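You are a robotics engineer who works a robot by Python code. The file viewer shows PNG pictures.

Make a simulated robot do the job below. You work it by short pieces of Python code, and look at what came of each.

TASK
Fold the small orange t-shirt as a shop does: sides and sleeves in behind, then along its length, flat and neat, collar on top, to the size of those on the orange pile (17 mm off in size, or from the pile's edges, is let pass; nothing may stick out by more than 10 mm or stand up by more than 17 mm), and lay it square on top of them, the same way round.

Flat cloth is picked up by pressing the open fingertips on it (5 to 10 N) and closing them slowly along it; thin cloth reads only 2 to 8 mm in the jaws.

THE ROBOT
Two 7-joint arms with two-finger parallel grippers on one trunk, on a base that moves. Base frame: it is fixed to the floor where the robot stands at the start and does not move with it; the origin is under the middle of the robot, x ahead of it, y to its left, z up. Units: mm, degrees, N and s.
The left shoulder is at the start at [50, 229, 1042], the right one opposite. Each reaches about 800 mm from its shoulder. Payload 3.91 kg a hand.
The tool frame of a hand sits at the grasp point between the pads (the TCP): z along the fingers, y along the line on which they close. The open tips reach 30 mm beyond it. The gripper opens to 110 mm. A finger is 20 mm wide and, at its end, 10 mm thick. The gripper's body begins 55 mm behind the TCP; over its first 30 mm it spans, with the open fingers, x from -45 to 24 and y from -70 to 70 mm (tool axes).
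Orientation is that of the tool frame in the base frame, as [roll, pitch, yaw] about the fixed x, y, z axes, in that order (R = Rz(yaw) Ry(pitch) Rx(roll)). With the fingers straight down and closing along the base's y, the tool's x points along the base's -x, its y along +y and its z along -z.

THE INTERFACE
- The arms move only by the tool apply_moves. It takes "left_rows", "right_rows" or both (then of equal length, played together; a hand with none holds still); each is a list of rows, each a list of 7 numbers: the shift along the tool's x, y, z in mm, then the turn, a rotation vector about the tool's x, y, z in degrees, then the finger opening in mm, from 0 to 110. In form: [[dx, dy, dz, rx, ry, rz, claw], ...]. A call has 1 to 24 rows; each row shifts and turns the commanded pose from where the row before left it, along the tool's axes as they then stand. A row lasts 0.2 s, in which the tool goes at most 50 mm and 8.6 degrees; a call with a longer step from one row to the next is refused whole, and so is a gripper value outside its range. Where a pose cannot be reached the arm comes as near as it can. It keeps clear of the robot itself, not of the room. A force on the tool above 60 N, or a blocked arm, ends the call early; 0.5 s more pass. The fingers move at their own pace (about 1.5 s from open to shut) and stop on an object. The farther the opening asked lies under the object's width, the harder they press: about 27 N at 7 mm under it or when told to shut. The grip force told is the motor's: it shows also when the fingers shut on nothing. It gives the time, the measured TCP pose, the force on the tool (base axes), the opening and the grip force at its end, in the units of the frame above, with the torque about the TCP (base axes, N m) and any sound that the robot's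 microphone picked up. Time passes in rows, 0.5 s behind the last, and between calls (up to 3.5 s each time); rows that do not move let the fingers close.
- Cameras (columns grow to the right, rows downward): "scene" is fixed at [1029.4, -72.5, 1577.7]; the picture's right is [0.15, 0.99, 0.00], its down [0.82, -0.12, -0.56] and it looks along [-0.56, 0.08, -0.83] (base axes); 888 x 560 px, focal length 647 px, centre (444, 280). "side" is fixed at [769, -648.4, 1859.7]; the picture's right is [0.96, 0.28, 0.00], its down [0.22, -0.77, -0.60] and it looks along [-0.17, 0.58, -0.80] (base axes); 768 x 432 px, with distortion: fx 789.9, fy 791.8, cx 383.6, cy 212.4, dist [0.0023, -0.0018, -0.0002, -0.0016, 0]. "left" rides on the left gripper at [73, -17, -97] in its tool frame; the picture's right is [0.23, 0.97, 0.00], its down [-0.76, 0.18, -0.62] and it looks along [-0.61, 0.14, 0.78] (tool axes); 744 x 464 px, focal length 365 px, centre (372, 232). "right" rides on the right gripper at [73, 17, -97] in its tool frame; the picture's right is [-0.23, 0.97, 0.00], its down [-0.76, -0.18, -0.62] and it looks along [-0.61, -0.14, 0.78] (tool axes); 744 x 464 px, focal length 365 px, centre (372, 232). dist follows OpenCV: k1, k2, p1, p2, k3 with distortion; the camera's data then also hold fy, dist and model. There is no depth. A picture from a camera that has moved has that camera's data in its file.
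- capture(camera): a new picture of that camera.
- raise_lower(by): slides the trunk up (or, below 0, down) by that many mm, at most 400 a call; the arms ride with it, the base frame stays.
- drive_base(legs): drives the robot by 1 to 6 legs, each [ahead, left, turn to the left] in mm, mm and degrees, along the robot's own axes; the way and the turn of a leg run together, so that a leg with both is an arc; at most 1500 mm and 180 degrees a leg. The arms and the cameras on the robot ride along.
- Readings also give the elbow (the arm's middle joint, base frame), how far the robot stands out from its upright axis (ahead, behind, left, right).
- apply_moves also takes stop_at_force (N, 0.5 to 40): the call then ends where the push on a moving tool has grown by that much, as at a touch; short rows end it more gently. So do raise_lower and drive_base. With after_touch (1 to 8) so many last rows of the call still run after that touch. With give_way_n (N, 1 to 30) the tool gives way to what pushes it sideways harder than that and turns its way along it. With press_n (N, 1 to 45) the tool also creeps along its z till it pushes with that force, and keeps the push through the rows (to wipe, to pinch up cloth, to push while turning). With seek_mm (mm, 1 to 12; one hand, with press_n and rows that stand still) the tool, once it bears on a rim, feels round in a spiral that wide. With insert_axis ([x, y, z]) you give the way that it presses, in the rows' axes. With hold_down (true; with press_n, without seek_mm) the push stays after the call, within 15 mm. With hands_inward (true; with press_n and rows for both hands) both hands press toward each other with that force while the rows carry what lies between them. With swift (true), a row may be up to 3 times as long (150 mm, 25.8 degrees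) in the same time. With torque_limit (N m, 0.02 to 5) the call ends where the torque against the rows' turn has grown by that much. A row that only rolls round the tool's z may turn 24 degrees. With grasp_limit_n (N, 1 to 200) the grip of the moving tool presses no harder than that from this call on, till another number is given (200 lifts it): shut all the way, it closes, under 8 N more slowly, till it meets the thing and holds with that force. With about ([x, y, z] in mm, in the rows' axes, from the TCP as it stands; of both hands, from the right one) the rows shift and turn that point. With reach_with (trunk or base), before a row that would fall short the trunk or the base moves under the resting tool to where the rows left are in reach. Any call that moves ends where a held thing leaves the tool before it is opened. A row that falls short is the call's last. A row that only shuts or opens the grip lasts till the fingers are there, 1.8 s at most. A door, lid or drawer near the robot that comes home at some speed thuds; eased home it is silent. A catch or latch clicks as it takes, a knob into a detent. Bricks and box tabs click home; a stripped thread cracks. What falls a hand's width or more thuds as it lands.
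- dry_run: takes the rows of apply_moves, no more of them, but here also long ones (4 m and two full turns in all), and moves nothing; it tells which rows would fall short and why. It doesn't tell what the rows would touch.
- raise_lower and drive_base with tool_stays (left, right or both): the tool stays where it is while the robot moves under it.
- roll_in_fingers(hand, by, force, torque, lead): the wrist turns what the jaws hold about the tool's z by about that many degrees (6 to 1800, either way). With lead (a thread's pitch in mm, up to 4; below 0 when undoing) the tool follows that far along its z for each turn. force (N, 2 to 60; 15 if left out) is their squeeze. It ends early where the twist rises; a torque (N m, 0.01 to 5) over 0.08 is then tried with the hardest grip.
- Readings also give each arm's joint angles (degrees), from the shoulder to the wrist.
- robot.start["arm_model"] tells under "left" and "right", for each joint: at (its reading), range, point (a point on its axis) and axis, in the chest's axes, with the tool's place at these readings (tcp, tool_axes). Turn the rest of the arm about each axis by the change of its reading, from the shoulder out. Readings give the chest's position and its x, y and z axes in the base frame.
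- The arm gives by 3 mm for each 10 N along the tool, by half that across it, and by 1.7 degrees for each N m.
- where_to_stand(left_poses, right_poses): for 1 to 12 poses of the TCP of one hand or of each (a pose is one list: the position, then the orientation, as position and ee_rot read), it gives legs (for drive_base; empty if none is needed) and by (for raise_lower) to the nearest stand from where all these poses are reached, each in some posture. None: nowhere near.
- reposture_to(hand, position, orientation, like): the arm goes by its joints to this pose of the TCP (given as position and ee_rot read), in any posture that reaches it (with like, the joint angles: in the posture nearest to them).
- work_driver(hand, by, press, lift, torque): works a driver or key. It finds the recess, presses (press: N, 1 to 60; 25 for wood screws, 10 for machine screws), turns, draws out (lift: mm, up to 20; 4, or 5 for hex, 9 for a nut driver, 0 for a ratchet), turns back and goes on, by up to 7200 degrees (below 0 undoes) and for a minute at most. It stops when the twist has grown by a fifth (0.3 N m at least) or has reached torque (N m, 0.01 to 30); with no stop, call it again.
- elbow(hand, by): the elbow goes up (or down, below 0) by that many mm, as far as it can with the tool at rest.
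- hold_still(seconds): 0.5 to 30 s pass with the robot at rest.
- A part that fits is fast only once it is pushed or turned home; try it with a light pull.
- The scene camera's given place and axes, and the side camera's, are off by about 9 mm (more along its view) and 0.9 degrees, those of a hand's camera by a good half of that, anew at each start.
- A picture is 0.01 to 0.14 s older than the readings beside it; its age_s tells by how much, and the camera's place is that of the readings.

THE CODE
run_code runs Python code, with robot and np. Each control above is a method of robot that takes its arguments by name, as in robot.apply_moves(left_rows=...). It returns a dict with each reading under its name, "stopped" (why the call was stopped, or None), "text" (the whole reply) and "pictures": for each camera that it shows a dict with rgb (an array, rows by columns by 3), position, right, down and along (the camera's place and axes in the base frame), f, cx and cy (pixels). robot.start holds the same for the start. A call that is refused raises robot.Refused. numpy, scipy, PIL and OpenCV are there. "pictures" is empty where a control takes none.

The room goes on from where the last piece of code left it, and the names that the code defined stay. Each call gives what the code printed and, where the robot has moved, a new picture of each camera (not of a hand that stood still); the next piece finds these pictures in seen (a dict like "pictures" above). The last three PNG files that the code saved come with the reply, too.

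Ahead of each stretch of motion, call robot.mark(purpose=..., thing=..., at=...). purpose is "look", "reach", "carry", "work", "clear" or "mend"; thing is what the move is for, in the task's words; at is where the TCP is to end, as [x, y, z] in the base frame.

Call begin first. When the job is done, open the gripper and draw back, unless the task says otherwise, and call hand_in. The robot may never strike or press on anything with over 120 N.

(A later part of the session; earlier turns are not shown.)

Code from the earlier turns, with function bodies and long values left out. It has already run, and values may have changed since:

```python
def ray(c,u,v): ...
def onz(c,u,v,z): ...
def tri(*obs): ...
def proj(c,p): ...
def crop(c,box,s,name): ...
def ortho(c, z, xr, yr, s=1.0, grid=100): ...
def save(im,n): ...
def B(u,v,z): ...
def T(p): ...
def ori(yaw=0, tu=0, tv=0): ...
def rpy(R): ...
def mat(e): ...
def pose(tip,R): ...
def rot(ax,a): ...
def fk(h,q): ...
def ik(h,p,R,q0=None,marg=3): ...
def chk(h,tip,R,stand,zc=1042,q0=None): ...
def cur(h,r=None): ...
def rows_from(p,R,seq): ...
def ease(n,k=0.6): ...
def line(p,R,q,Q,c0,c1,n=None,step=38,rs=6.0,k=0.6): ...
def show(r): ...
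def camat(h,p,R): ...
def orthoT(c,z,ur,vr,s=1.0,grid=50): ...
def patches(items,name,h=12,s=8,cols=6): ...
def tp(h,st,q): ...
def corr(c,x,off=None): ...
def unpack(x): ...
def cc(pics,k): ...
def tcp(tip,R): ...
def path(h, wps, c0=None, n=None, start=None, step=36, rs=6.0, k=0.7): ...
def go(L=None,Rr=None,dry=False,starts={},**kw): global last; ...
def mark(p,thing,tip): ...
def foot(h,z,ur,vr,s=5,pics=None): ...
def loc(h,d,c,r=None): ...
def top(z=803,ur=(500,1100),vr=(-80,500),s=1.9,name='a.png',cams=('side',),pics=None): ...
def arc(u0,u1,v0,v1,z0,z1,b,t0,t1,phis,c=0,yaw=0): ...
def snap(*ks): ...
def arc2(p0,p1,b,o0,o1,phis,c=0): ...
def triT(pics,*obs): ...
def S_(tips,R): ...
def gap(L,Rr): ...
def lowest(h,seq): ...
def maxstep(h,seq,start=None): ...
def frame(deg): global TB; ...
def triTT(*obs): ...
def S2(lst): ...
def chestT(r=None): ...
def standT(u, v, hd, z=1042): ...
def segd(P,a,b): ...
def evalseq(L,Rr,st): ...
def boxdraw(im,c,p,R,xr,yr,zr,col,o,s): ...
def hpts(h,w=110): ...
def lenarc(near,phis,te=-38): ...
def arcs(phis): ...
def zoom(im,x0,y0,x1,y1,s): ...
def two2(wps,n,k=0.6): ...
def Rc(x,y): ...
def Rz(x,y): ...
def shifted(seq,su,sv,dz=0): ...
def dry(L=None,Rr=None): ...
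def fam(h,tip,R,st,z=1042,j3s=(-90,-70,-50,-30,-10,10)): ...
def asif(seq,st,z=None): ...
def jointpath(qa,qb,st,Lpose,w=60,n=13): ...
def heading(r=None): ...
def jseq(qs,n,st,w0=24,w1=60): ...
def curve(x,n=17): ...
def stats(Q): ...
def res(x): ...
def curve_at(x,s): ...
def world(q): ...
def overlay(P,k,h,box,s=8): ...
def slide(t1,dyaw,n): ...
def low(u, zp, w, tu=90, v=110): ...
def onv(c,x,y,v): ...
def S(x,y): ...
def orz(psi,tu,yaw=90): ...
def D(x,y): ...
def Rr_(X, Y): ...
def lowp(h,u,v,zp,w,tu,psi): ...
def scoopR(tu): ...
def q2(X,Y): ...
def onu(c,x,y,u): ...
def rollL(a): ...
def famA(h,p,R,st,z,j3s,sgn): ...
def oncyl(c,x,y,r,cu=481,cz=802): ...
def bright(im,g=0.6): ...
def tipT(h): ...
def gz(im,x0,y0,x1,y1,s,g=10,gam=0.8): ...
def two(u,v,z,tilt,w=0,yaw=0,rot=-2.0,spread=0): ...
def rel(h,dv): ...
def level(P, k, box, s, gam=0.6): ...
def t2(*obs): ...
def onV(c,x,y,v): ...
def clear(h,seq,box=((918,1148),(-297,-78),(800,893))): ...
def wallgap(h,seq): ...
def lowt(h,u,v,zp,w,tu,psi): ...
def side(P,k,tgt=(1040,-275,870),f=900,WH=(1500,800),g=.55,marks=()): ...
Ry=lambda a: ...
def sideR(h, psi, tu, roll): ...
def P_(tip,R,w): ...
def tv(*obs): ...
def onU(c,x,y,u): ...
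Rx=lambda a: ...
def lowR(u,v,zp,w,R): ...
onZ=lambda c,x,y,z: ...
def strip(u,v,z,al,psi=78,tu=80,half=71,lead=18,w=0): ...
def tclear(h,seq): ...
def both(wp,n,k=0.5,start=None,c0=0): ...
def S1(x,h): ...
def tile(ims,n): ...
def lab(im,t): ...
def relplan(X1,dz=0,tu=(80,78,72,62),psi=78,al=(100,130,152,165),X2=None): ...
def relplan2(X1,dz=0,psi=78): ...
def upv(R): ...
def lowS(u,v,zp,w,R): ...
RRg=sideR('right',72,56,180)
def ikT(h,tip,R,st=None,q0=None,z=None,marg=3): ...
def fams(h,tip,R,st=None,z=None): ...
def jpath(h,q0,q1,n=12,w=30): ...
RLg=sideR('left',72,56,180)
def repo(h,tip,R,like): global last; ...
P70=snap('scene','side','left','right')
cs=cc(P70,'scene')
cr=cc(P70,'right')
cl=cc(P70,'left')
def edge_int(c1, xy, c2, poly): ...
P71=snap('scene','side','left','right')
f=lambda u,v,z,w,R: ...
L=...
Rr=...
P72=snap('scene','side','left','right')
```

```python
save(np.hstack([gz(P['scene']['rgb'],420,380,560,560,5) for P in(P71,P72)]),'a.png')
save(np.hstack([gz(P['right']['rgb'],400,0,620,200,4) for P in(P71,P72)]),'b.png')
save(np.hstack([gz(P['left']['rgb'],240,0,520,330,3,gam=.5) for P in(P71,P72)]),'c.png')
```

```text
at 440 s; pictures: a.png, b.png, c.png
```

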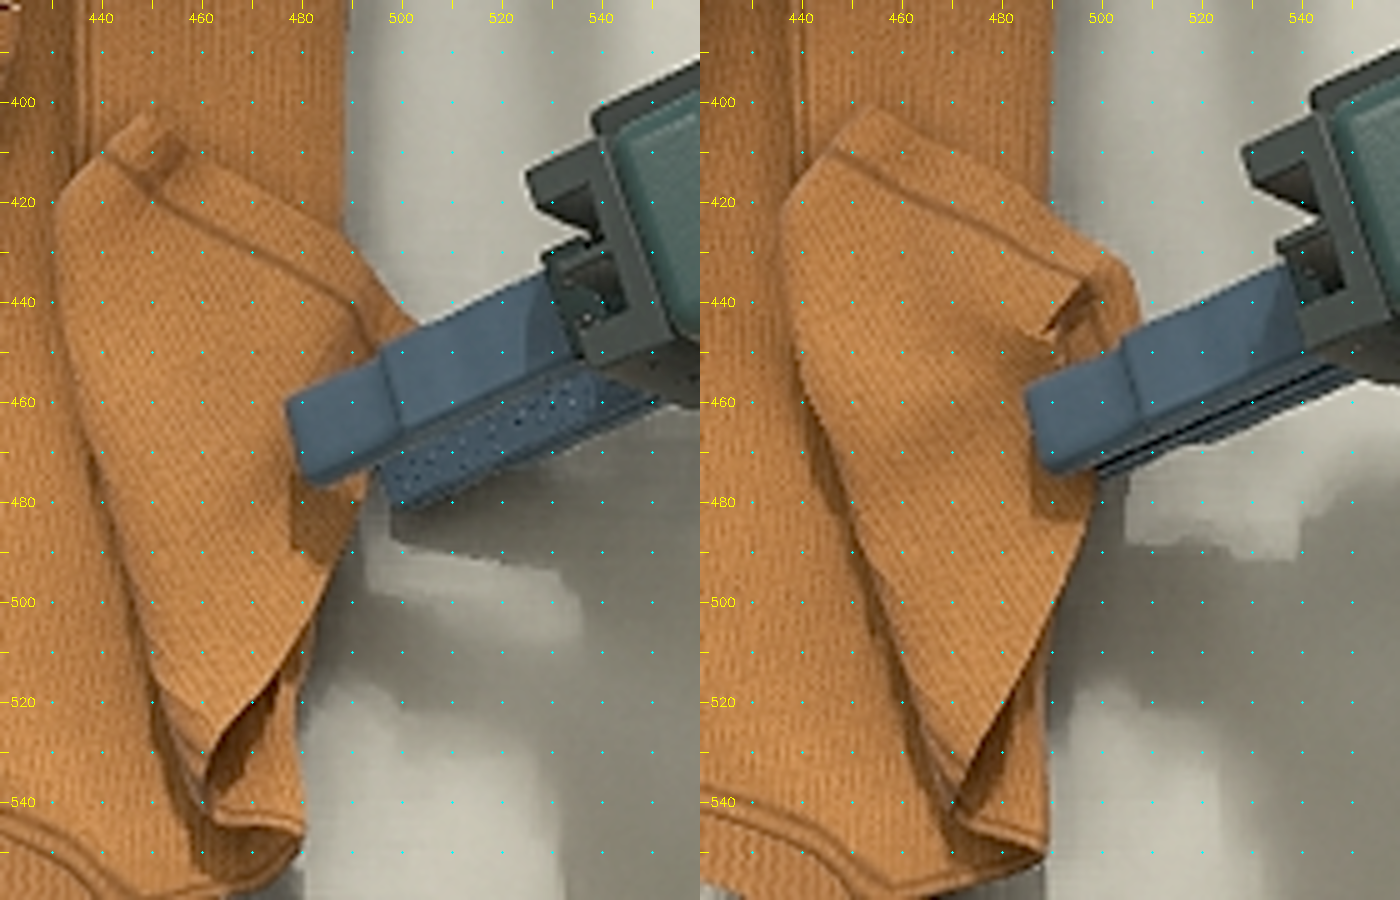

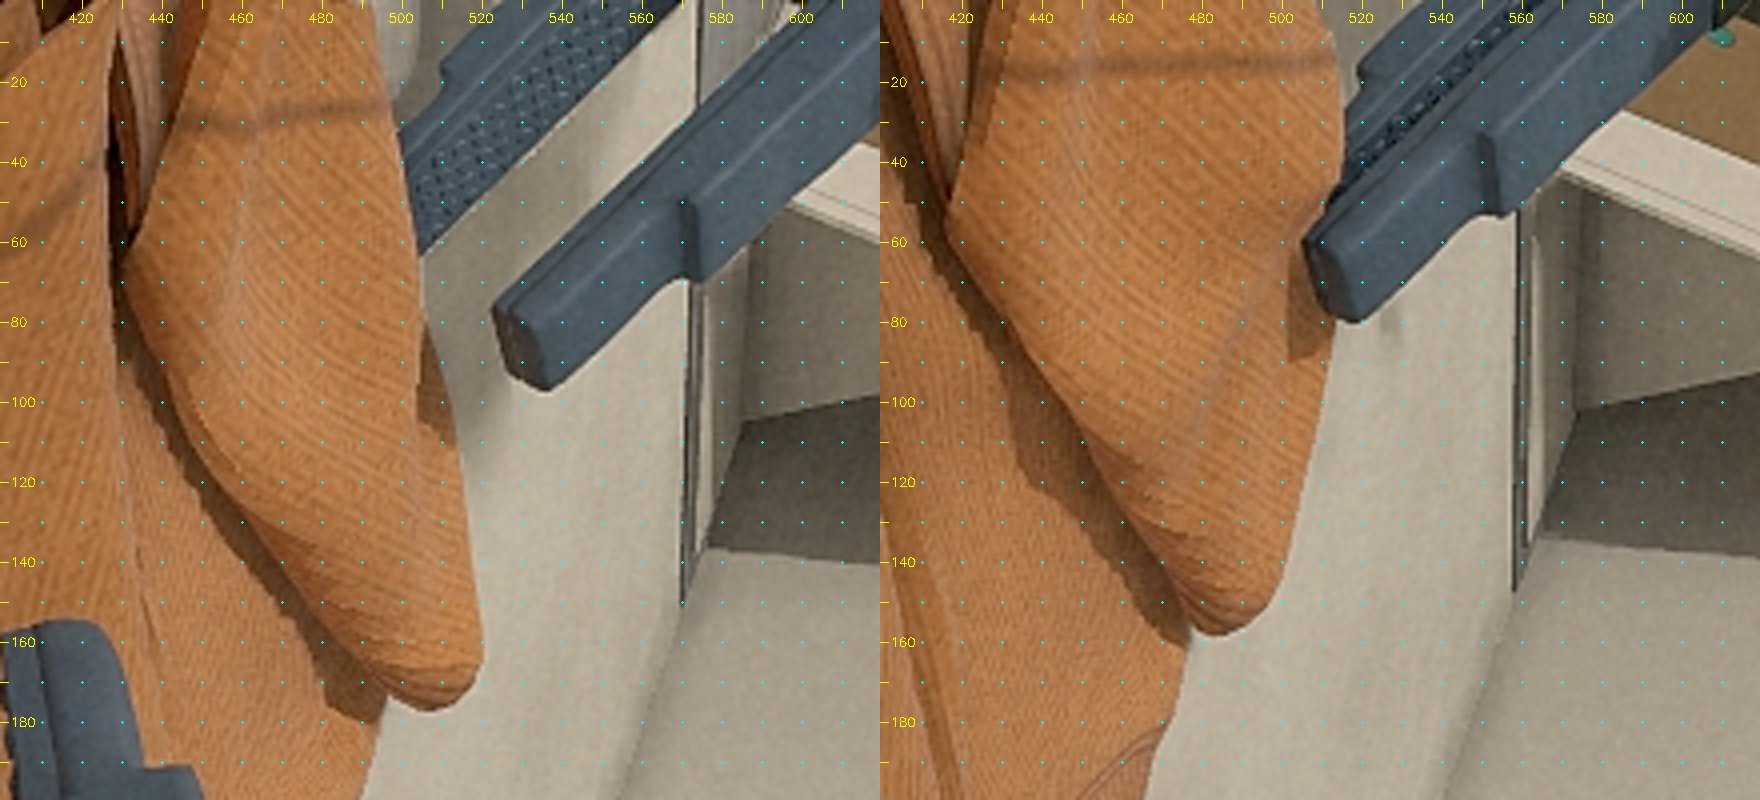

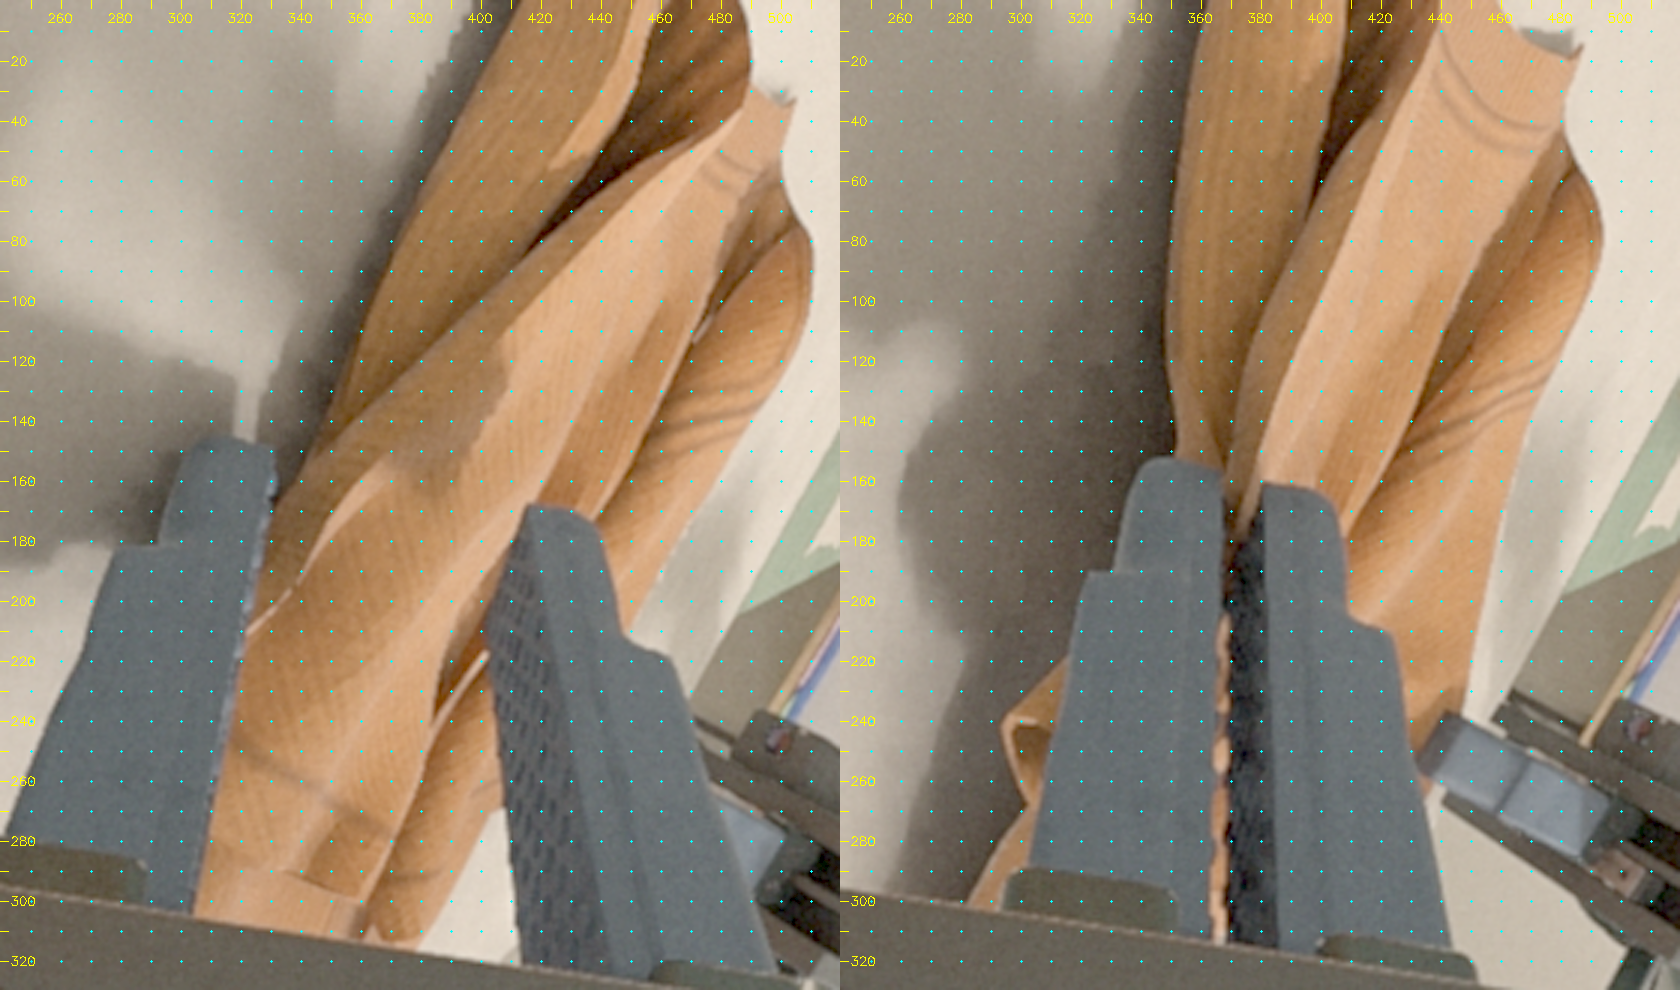

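```python
mark('mend','sleeves of the small orange t-shirt',(770,-95,850))
RRo=sideR('right',85,52,180)
L=path('left',[(np.array([782,222,855]),RLg,0),(np.array([786,238,858]),RLg,0)],c0=0,n=10,k=.8)
Rr=path('right',[(np.array([735,-15,868]),sideR('right',78,54,180),0),(np.array([768,-92,866]),RRo,0)],c0=0,n=10,k=.8)
go(L,Rr)
P73=snap('scene','side','left','right')
save(orthoT(cc(P73,'scene'),815,(420,890),(-160,340),2),'a.png')
```

```text
t 442.8 stopped None
left tip [786.7 237.6 857.9] z [ 0.26 -0.79 -0.56] y [ 0.17 -0.53  0.83] F [-1.1 -0.9 -0.3] w 3.9 g 17.3 q [80.7, 51.1, -87.5, 88.2, -52.8, 42.7, 35.1]
right tip [768.5 -91.8 865.6] z [ 0.07  0.79 -0.61] y [0.06 0.61 0.79] F [0.  0.3 0. ] w 2.5 g 16.1 q [85.0, 53.0, -89.7, 72.5, 139.3, -68.6, 11.7]
chest [ 218.6  125.2 1041.9]
  > left joints allow a turn about the tool's z of: [210.0, -180.0]
  > right joints allow a turn about the tool's z of: [170.0, -190.0]
at 443 s; pictures: scene, right, left, side, a.png
```

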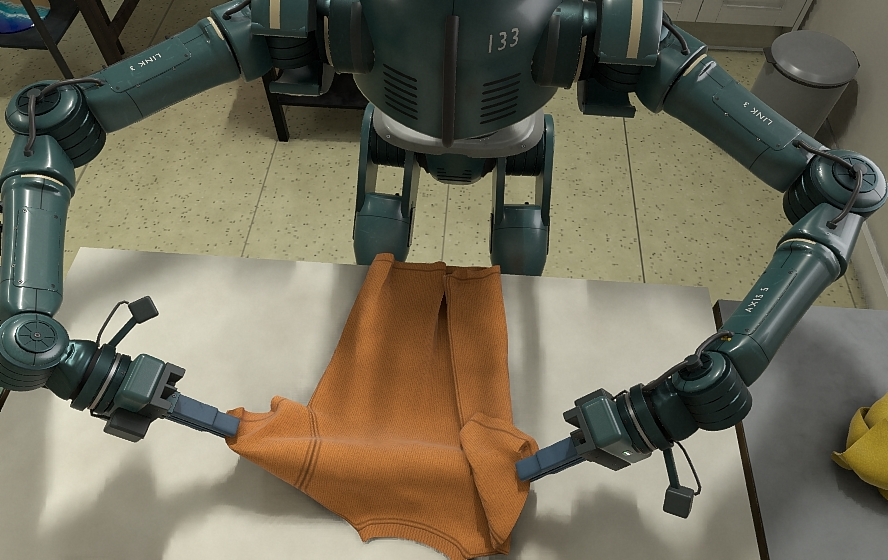

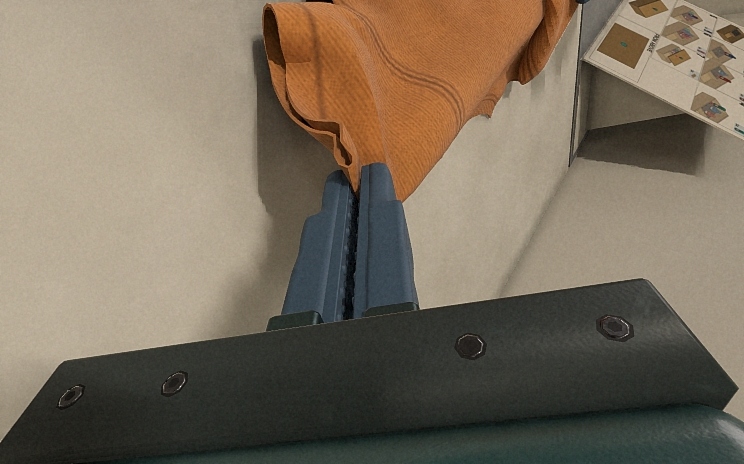

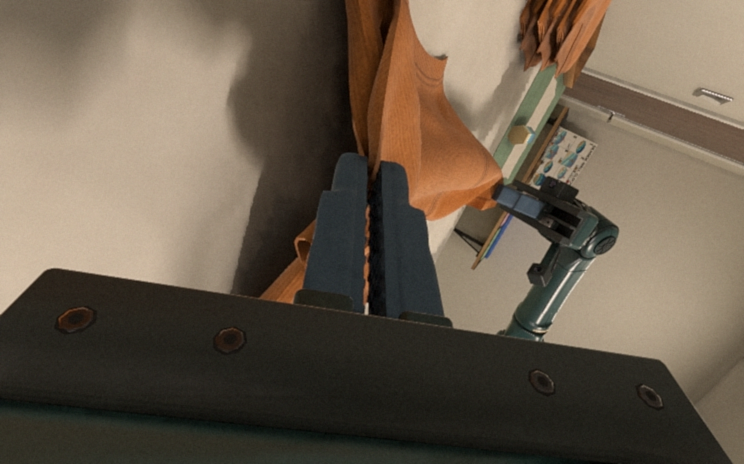

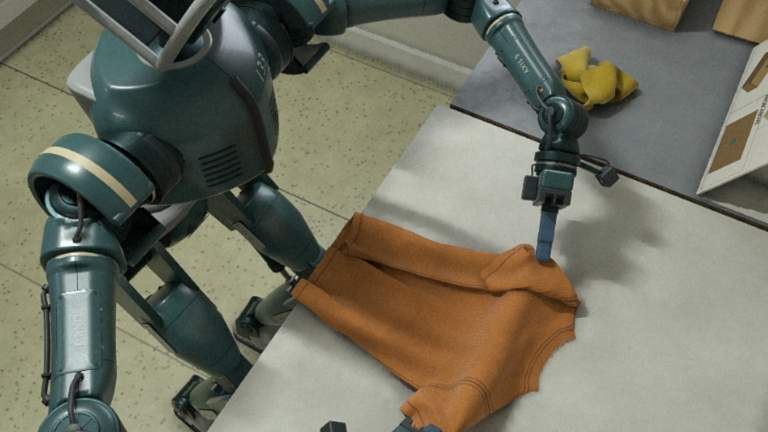

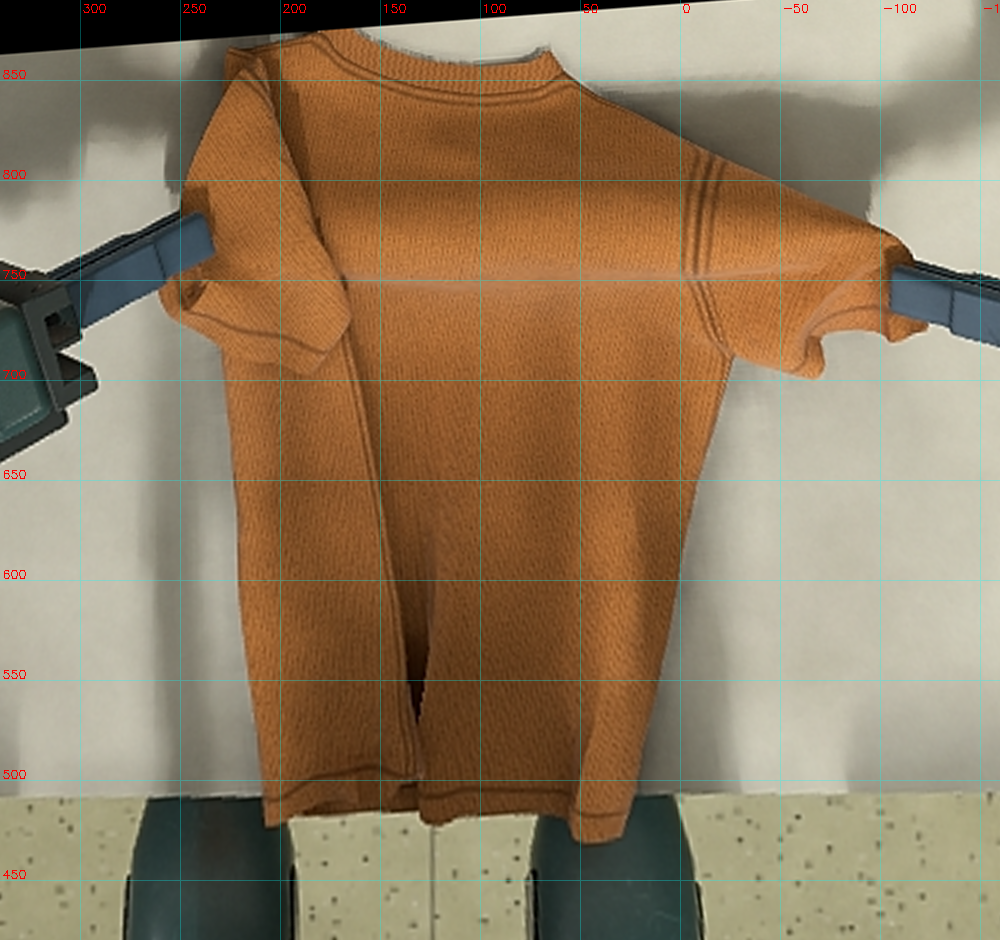

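```python
save(gz(P73['scene']['rgb'],320,235,520,365,7),'a.png');save(gz(P73['side']['rgb'],275,200,435,400,6),'b.png')
save(bright(zoom(P73['left']['rgb'],200,100,560,330,4),.5),'c.png')
```

```text
at 443 s; pictures: a.png, b.png, c.png
```

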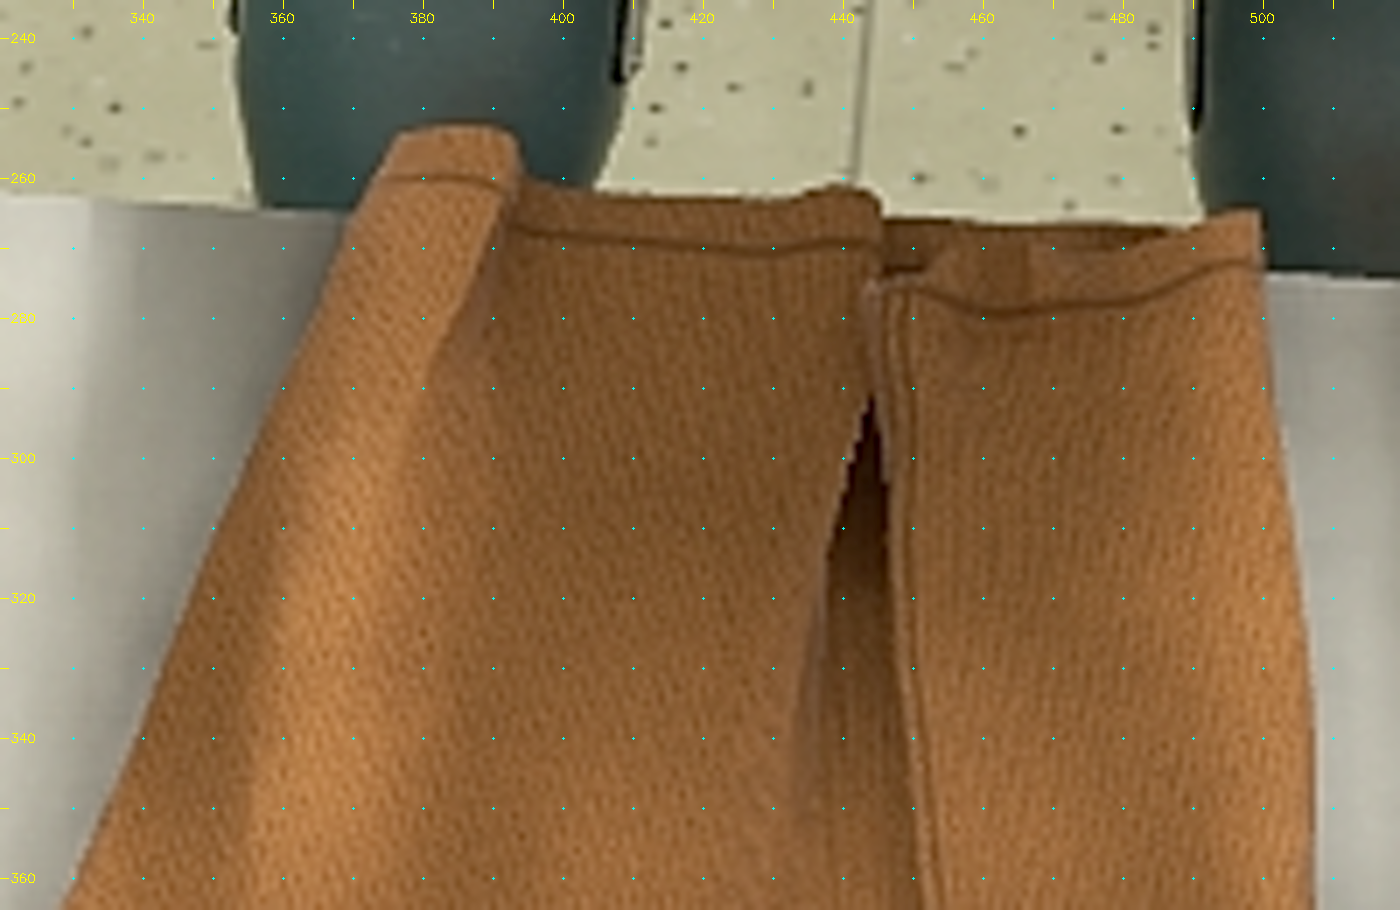

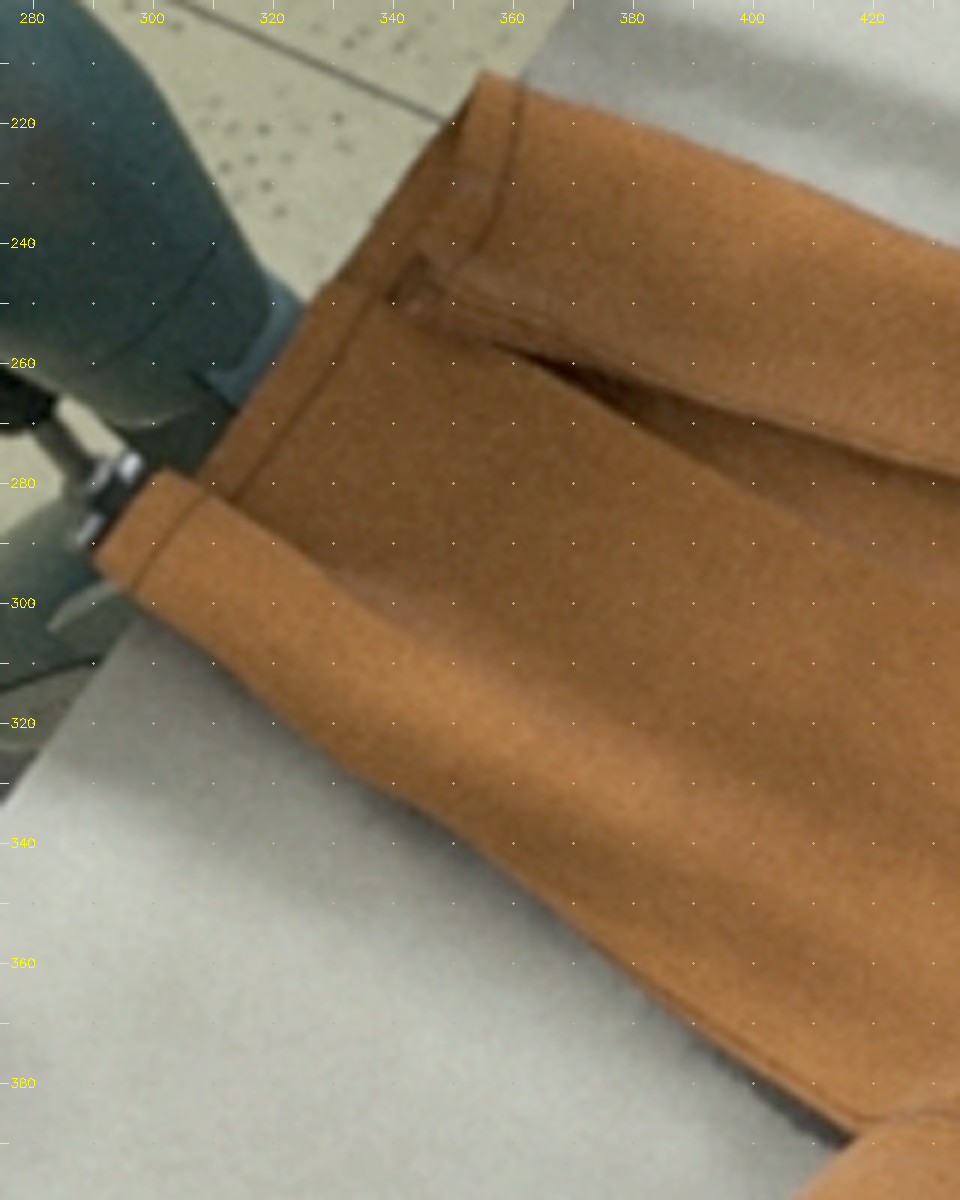

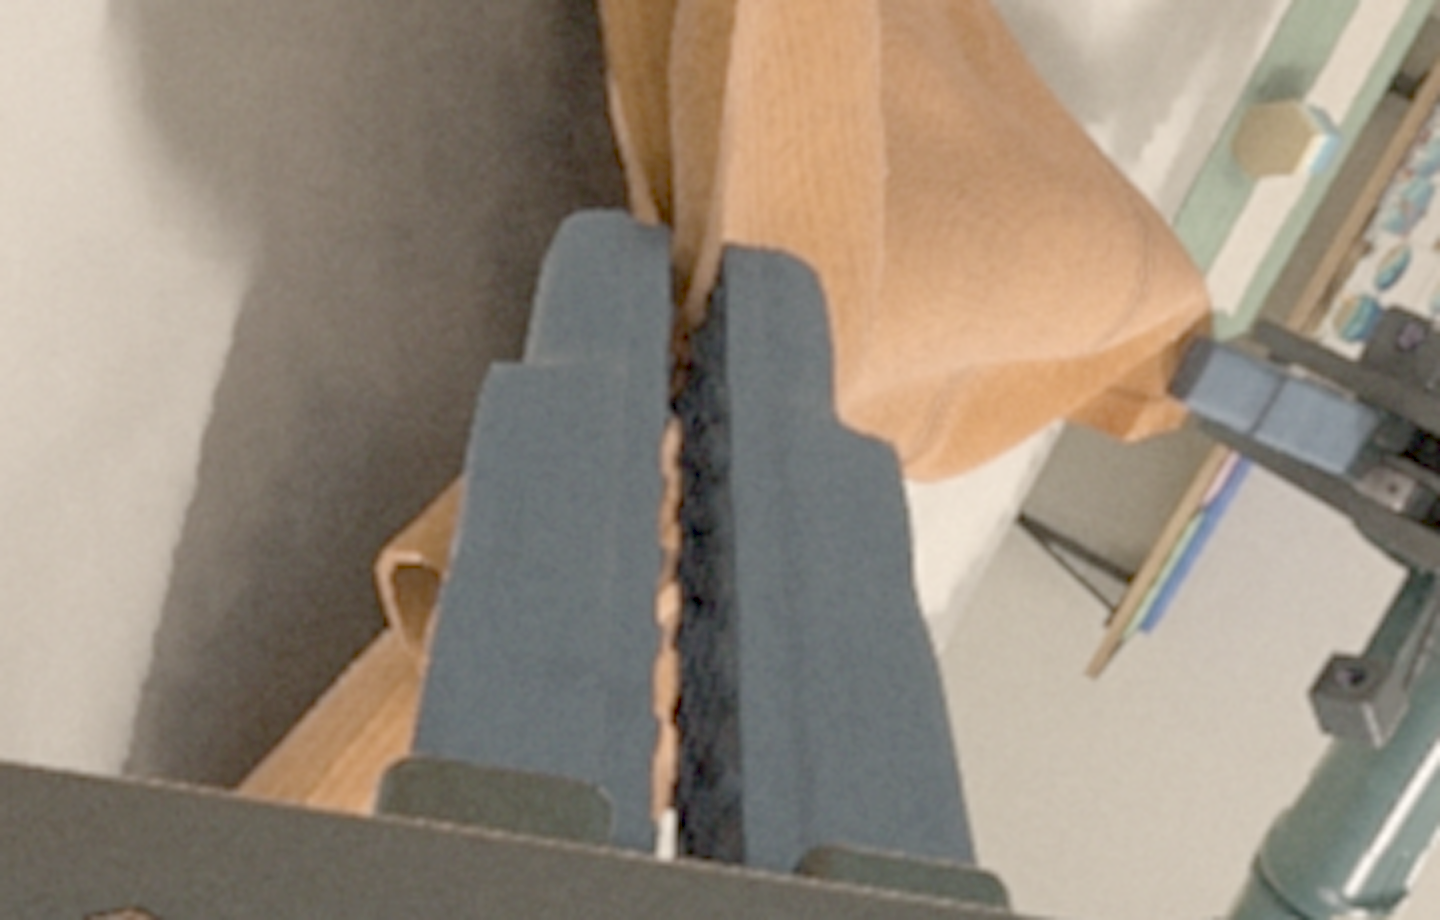

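```python
RL2=sideR('left',72,50,180)
L=path('left',[(np.array([786,242,817]),RL2,0)],c0=0,n=6,k=.9)
t=np.array([786,242,817.]);uL=upv(RL2)
L+=[P_(t+uL*5,RL2,14),P_(t+uL*11,RL2,26),P_(t+uL*12+[-2,10,0],RL2,28),P_(t+uL*13+[-8,26,3],RL2,30)]
RL3=sideR('left',78,42,180)
L+=path('left',[lowS(757,292,818,36,RL3)],c0=30,start=L[-1][:2],n=4,k=.6)
Rr=path('right',[(np.array([772,-92,828]),RRo,0)],c0=0,n=6,k=.9);Rr+=[Rr[-1]]*(len(L)-6)
print(tclear('left',L),tclear('right',Rr))
mark('mend','left sleeve of the small orange t-shirt',(757,280,830))
go(L,Rr)
P74=snap('scene','side','left','right')
save(np.hstack([gz(P74['scene']['rgb'],440,380,600,560,4),gz(P74['left']['rgb'],240,60,480,240,4)]),'a.png')
```

```text
[47. 39. 29. 20. 12.  9.  8.  8.  8. 11. 11. 11. 11. 11.] [55. 48. 39. 30. 23. 20. 20. 20. 20. 20. 20. 20. 20. 20.]
t 446.3 stopped None
left tip [759.8 279.4 829.9] z [ 0.14 -0.66 -0.74] y [ 0.15 -0.72  0.67] F [-0.9 -0.4 -0.3] w 34.5 g 0.1 q [85.3, 52.8, -92.3, 88.4, -59.4, 54.4, 36.0]
right tip [771.8 -92.4 828.5] z [ 0.07  0.78 -0.62] y [0.05 0.61 0.79] F [ 0.2 -0.1 -0.2] w 2.5 g 16.6 q [81.8, 51.3, -91.4, 69.8, 140.1, -66.6, 6.7]
chest [ 218.5  125.1 1042.7]
  > left joints allow a turn about the tool's z of: [210.0, -160.0]
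  > right joints allow a turn about the tool's z of: [170.0, -190.0]
at 446 s; pictures: scene, right, left, side, a.png
```

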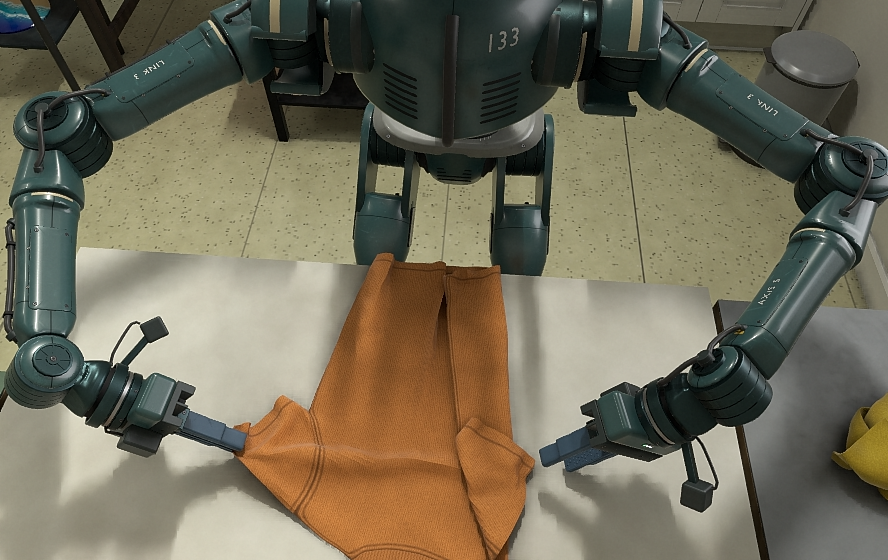

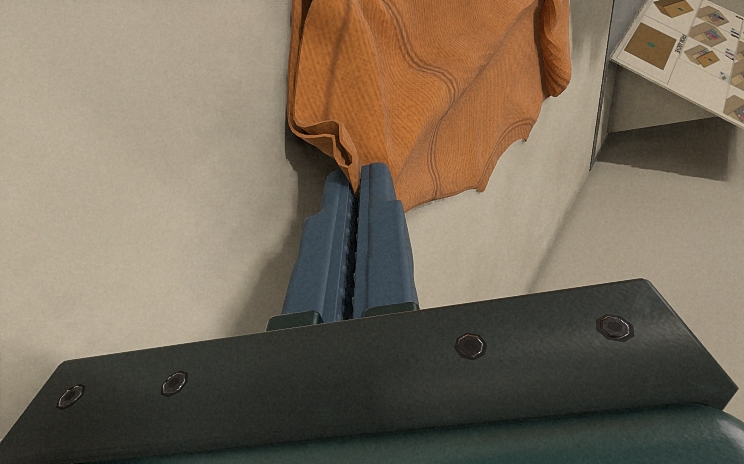

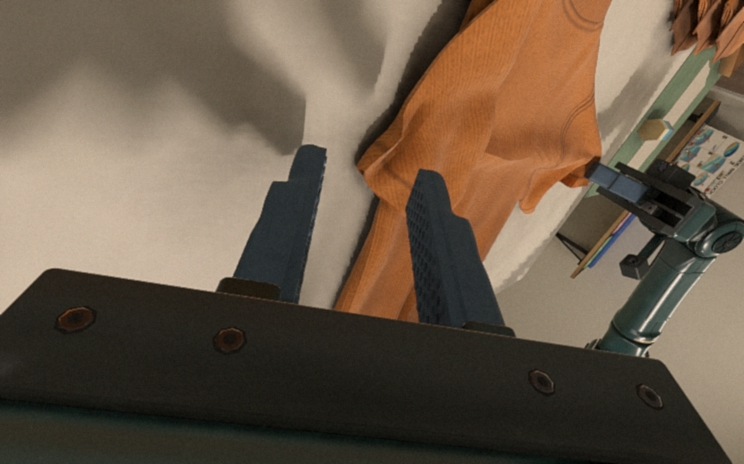

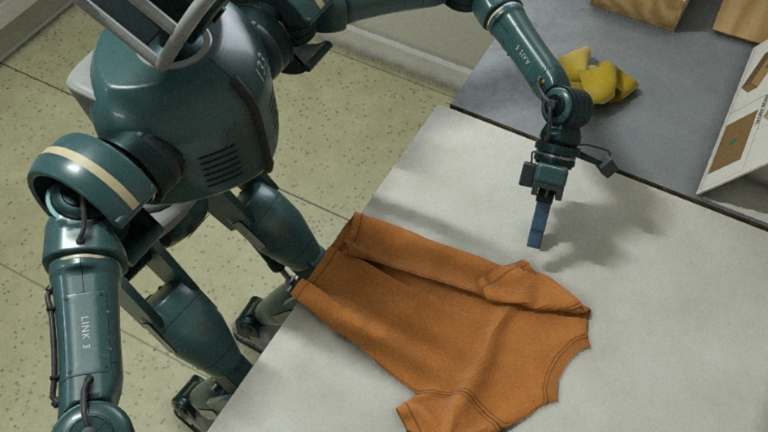

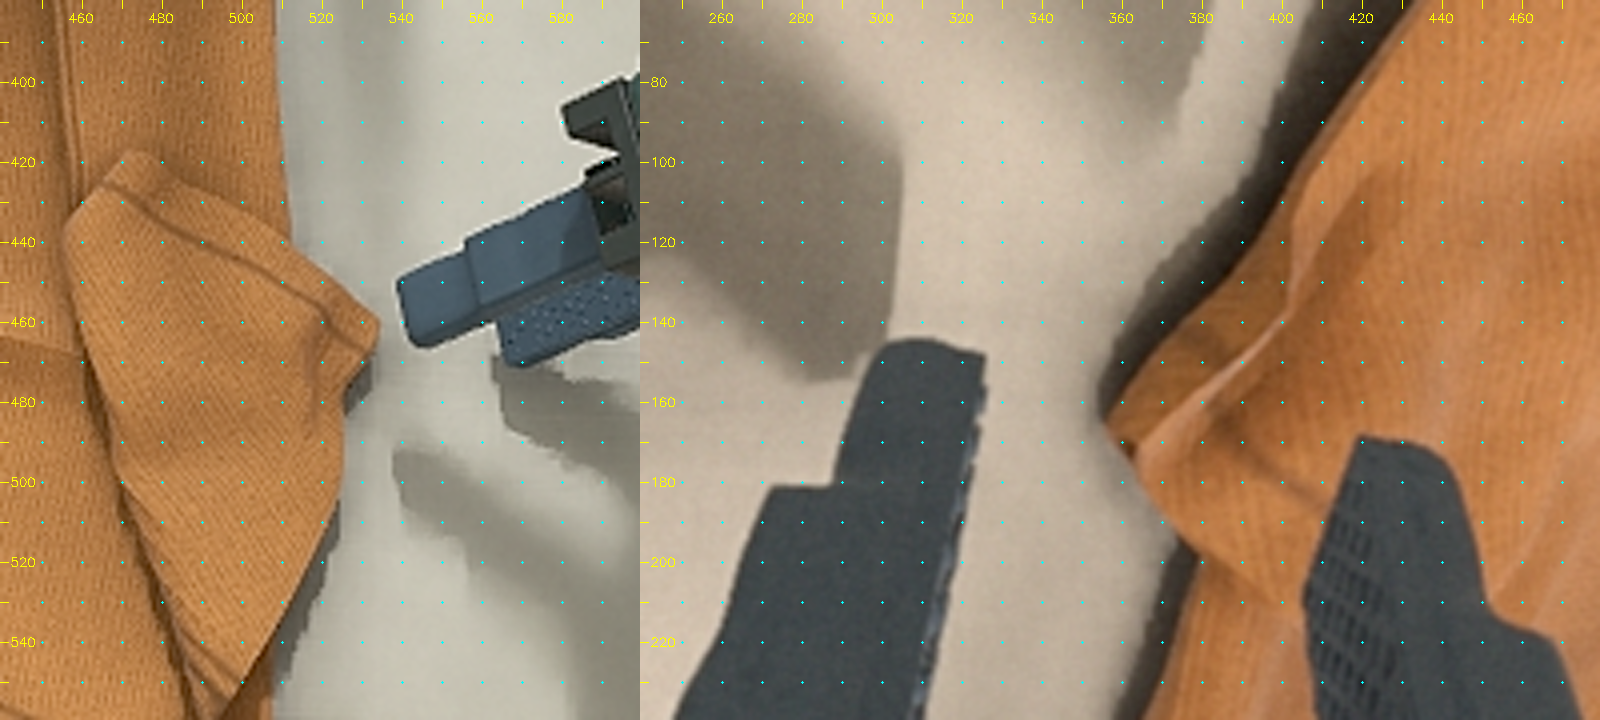

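```python
print(triT(P74,('scene',534.5,462),('left',357,166)),triT(P74,('scene',533,468),('left',372,160)))
cs=cc(P74,'scene')
print('crease',[onZ(cs,x,y,806) for x,y in[(511,410),(512,435),(508,545)]])
print('edge',[onZ(cs,x,y,810) for x,y in[(534,462),(526,478),(525,500),(513,438)]])
print('dome',triT(P74,('scene',520,454),('left',400,176)))
```

```text
(array([755.2, 257.8, 805.6]), [2.3, 2.3]) (array([762.6, 255.6, 810.4]), [3.8, 3.8])
crease [array([693.5, 228.2, 806. ]), array([726.1, 229.9, 806. ]), array([854.5, 227.2, 806. ])]
edge [array([759.2, 256.2, 810. ]), array([779.1, 246.7, 810. ]), array([804.7, 245.6, 810. ]), array([731.4, 230.8, 810. ])]
dome (array([753.9, 238.6, 818.1]), [0.3, 0.3])
at 446 s; pictures: none, as the robot has not moved
```

```python
L=path('left',[lowS(751,268,808.8,34,RL3),lowS(754,249,808.8,34,RL3)],n=6,k=.6)
L+=[f(754,249,808.8,w,RL3) for w in(26,18,10,2)]+[f(754,249,809.5,0,RL3)]*3+[f(755,254,820,0,RL3),f(757,264,836,0,RL3)]
mark('reach','left sleeve of the small orange t-shirt',(754,249,810))
go(L)
P75=snap('scene','side','left','right')
save(np.hstack([gz(P75['scene']['rgb'],440,380,600,560,4),gz(P75['left']['rgb'],240,60,480,240,4)]),'a.png')
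```

```text
t 450.1 stopped None
left tip [756.5 263.6 835.8] z [ 0.14 -0.65 -0.74] y [ 0.16 -0.73  0.67] F [-0.8 -0.4 -0.2] w 1.6 g 16.4 q [87.8, 51.6, -94.4, 90.1, -60.0, 53.3, 39.3]
right tip [771.8 -92.4 828.4] z [ 0.07  0.78 -0.62] y [0.05 0.61 0.79] F [-0.2 -0.3  0.3] w 2.5 g 15.9 q [82.0, 51.4, -91.4, 69.9, 140.1, -66.7, 6.9]
chest [ 218.4  125.1 1041.2]
  > left joints allow a turn about the tool's z of: [210.0, -160.0]
at 450 s; pictures: scene, left, side, a.png
```

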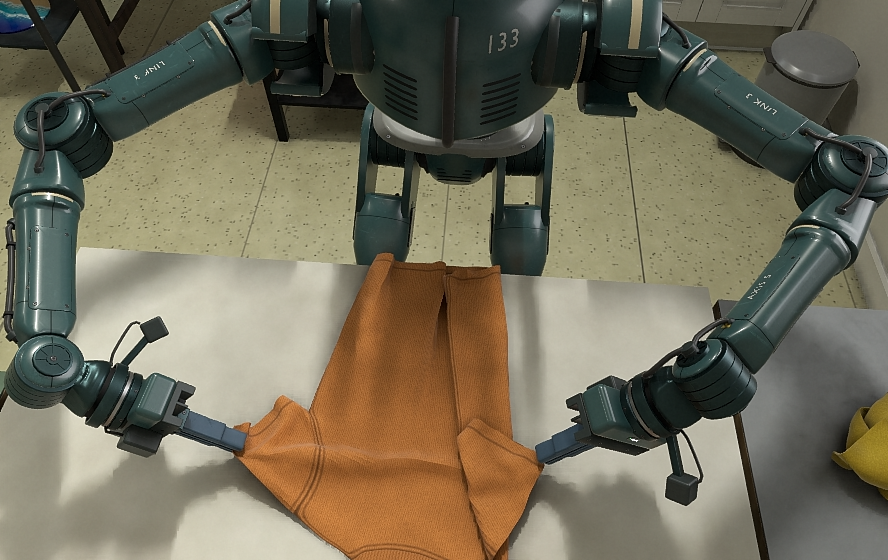

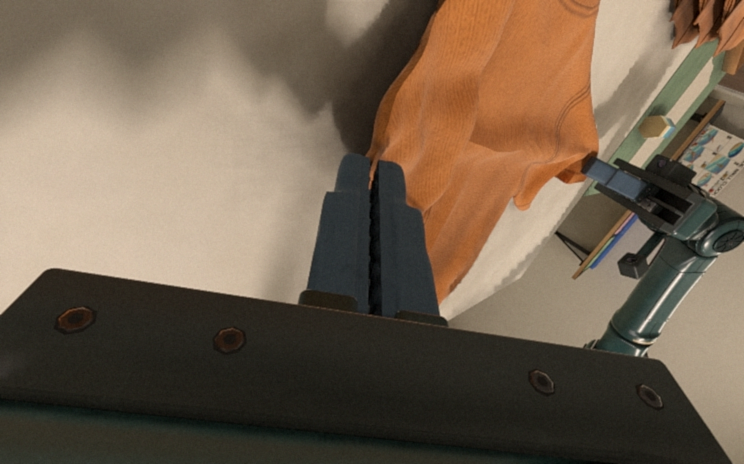

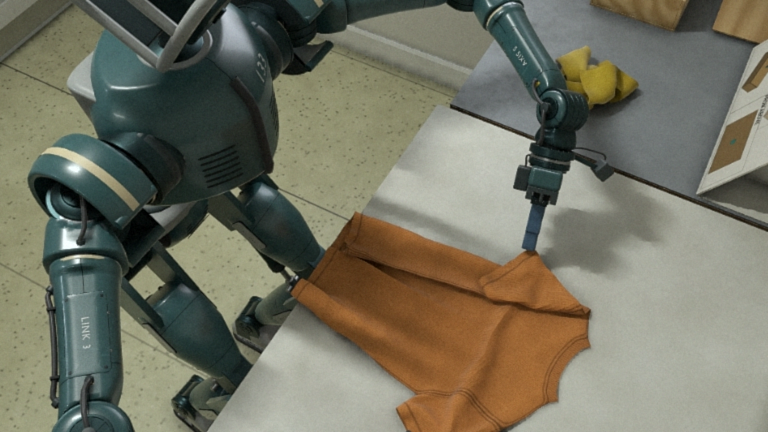

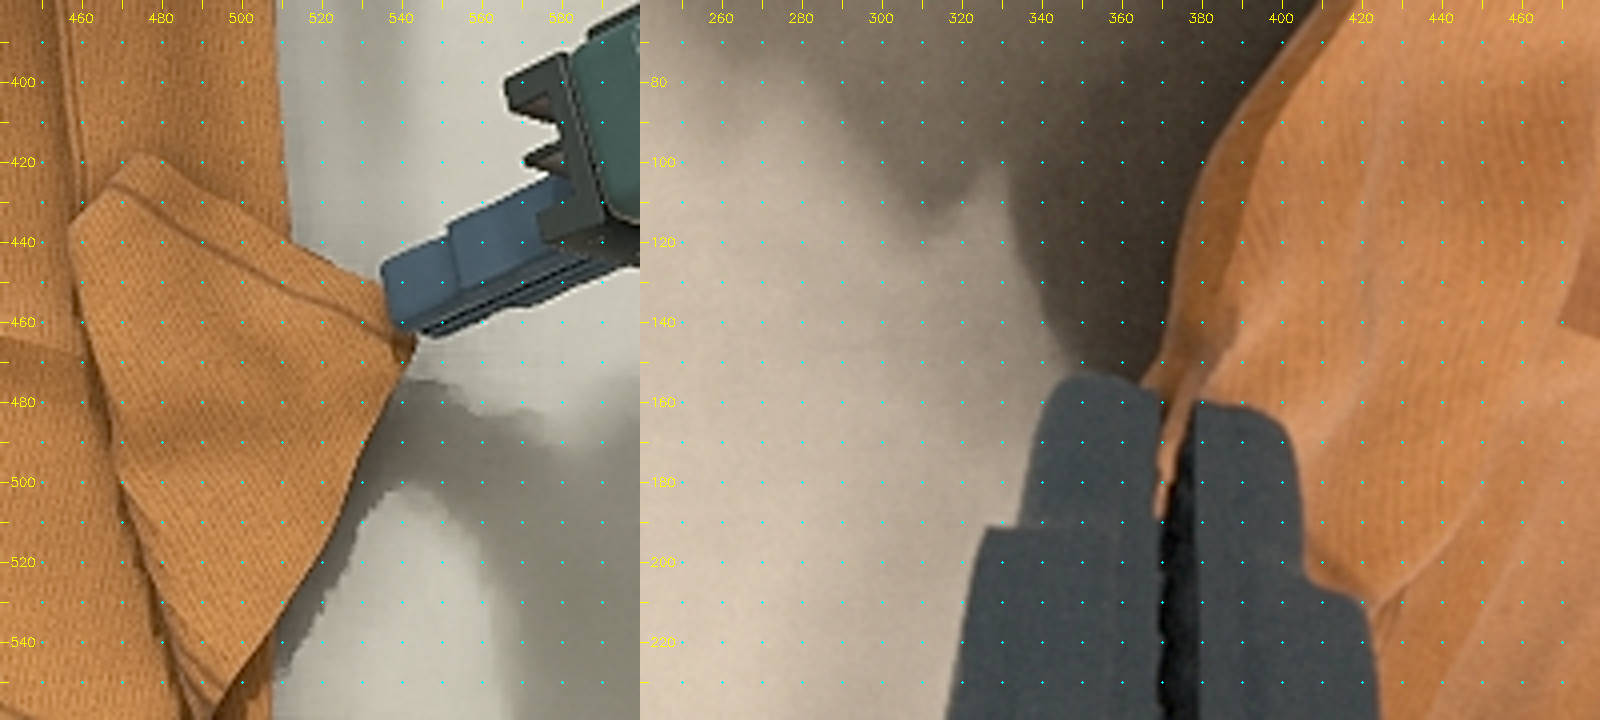

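```python
RLo=sideR('left',82,52,180);RRo2=sideR('right',82,52,180)
mark('mend','sleeves of the small orange t-shirt',(715,365,890))
L=path('left',[(np.array([752,305,872]),sideR('left',80,47,180),0),(np.array([722,364,892]),RLo,0)],c0=0,n=11,k=.8)
Rr=path('right',[(np.array([758,-102,868]),RRo,0),(np.array([728,-112,892]),RRo2,0)],c0=0,n=11,k=.8)
go(L,Rr)
P76=snap('scene','side','left','right')
```

```text
t 452.8 stopped None
left tip [722.6 363.9 892.3] z [ 0.11 -0.78 -0.62] y [ 0.08 -0.61  0.79] F [-1.  -0.9 -0.3] w 1.6 g 16.2 q [84.4, 67.2, -85.1, 88.7, -44.5, 66.6, 19.4]
right tip [ 727.8 -111.1  892.3] z [ 0.11  0.78 -0.62] y [0.09 0.61 0.79] F [-0.2  0.2  0. ] w 2.5 g 16.8 q [88.8, 63.4, -91.0, 85.9, 138.2, -65.8, 17.8]
chest [ 218.6  124.8 1042.9]
  > left joints allow a turn about the tool's z of: [200.0, -160.0]
  > right joints allow a turn about the tool's z of: [170.0, -200.0]
at 453 s; pictures: scene, right, left, side
```

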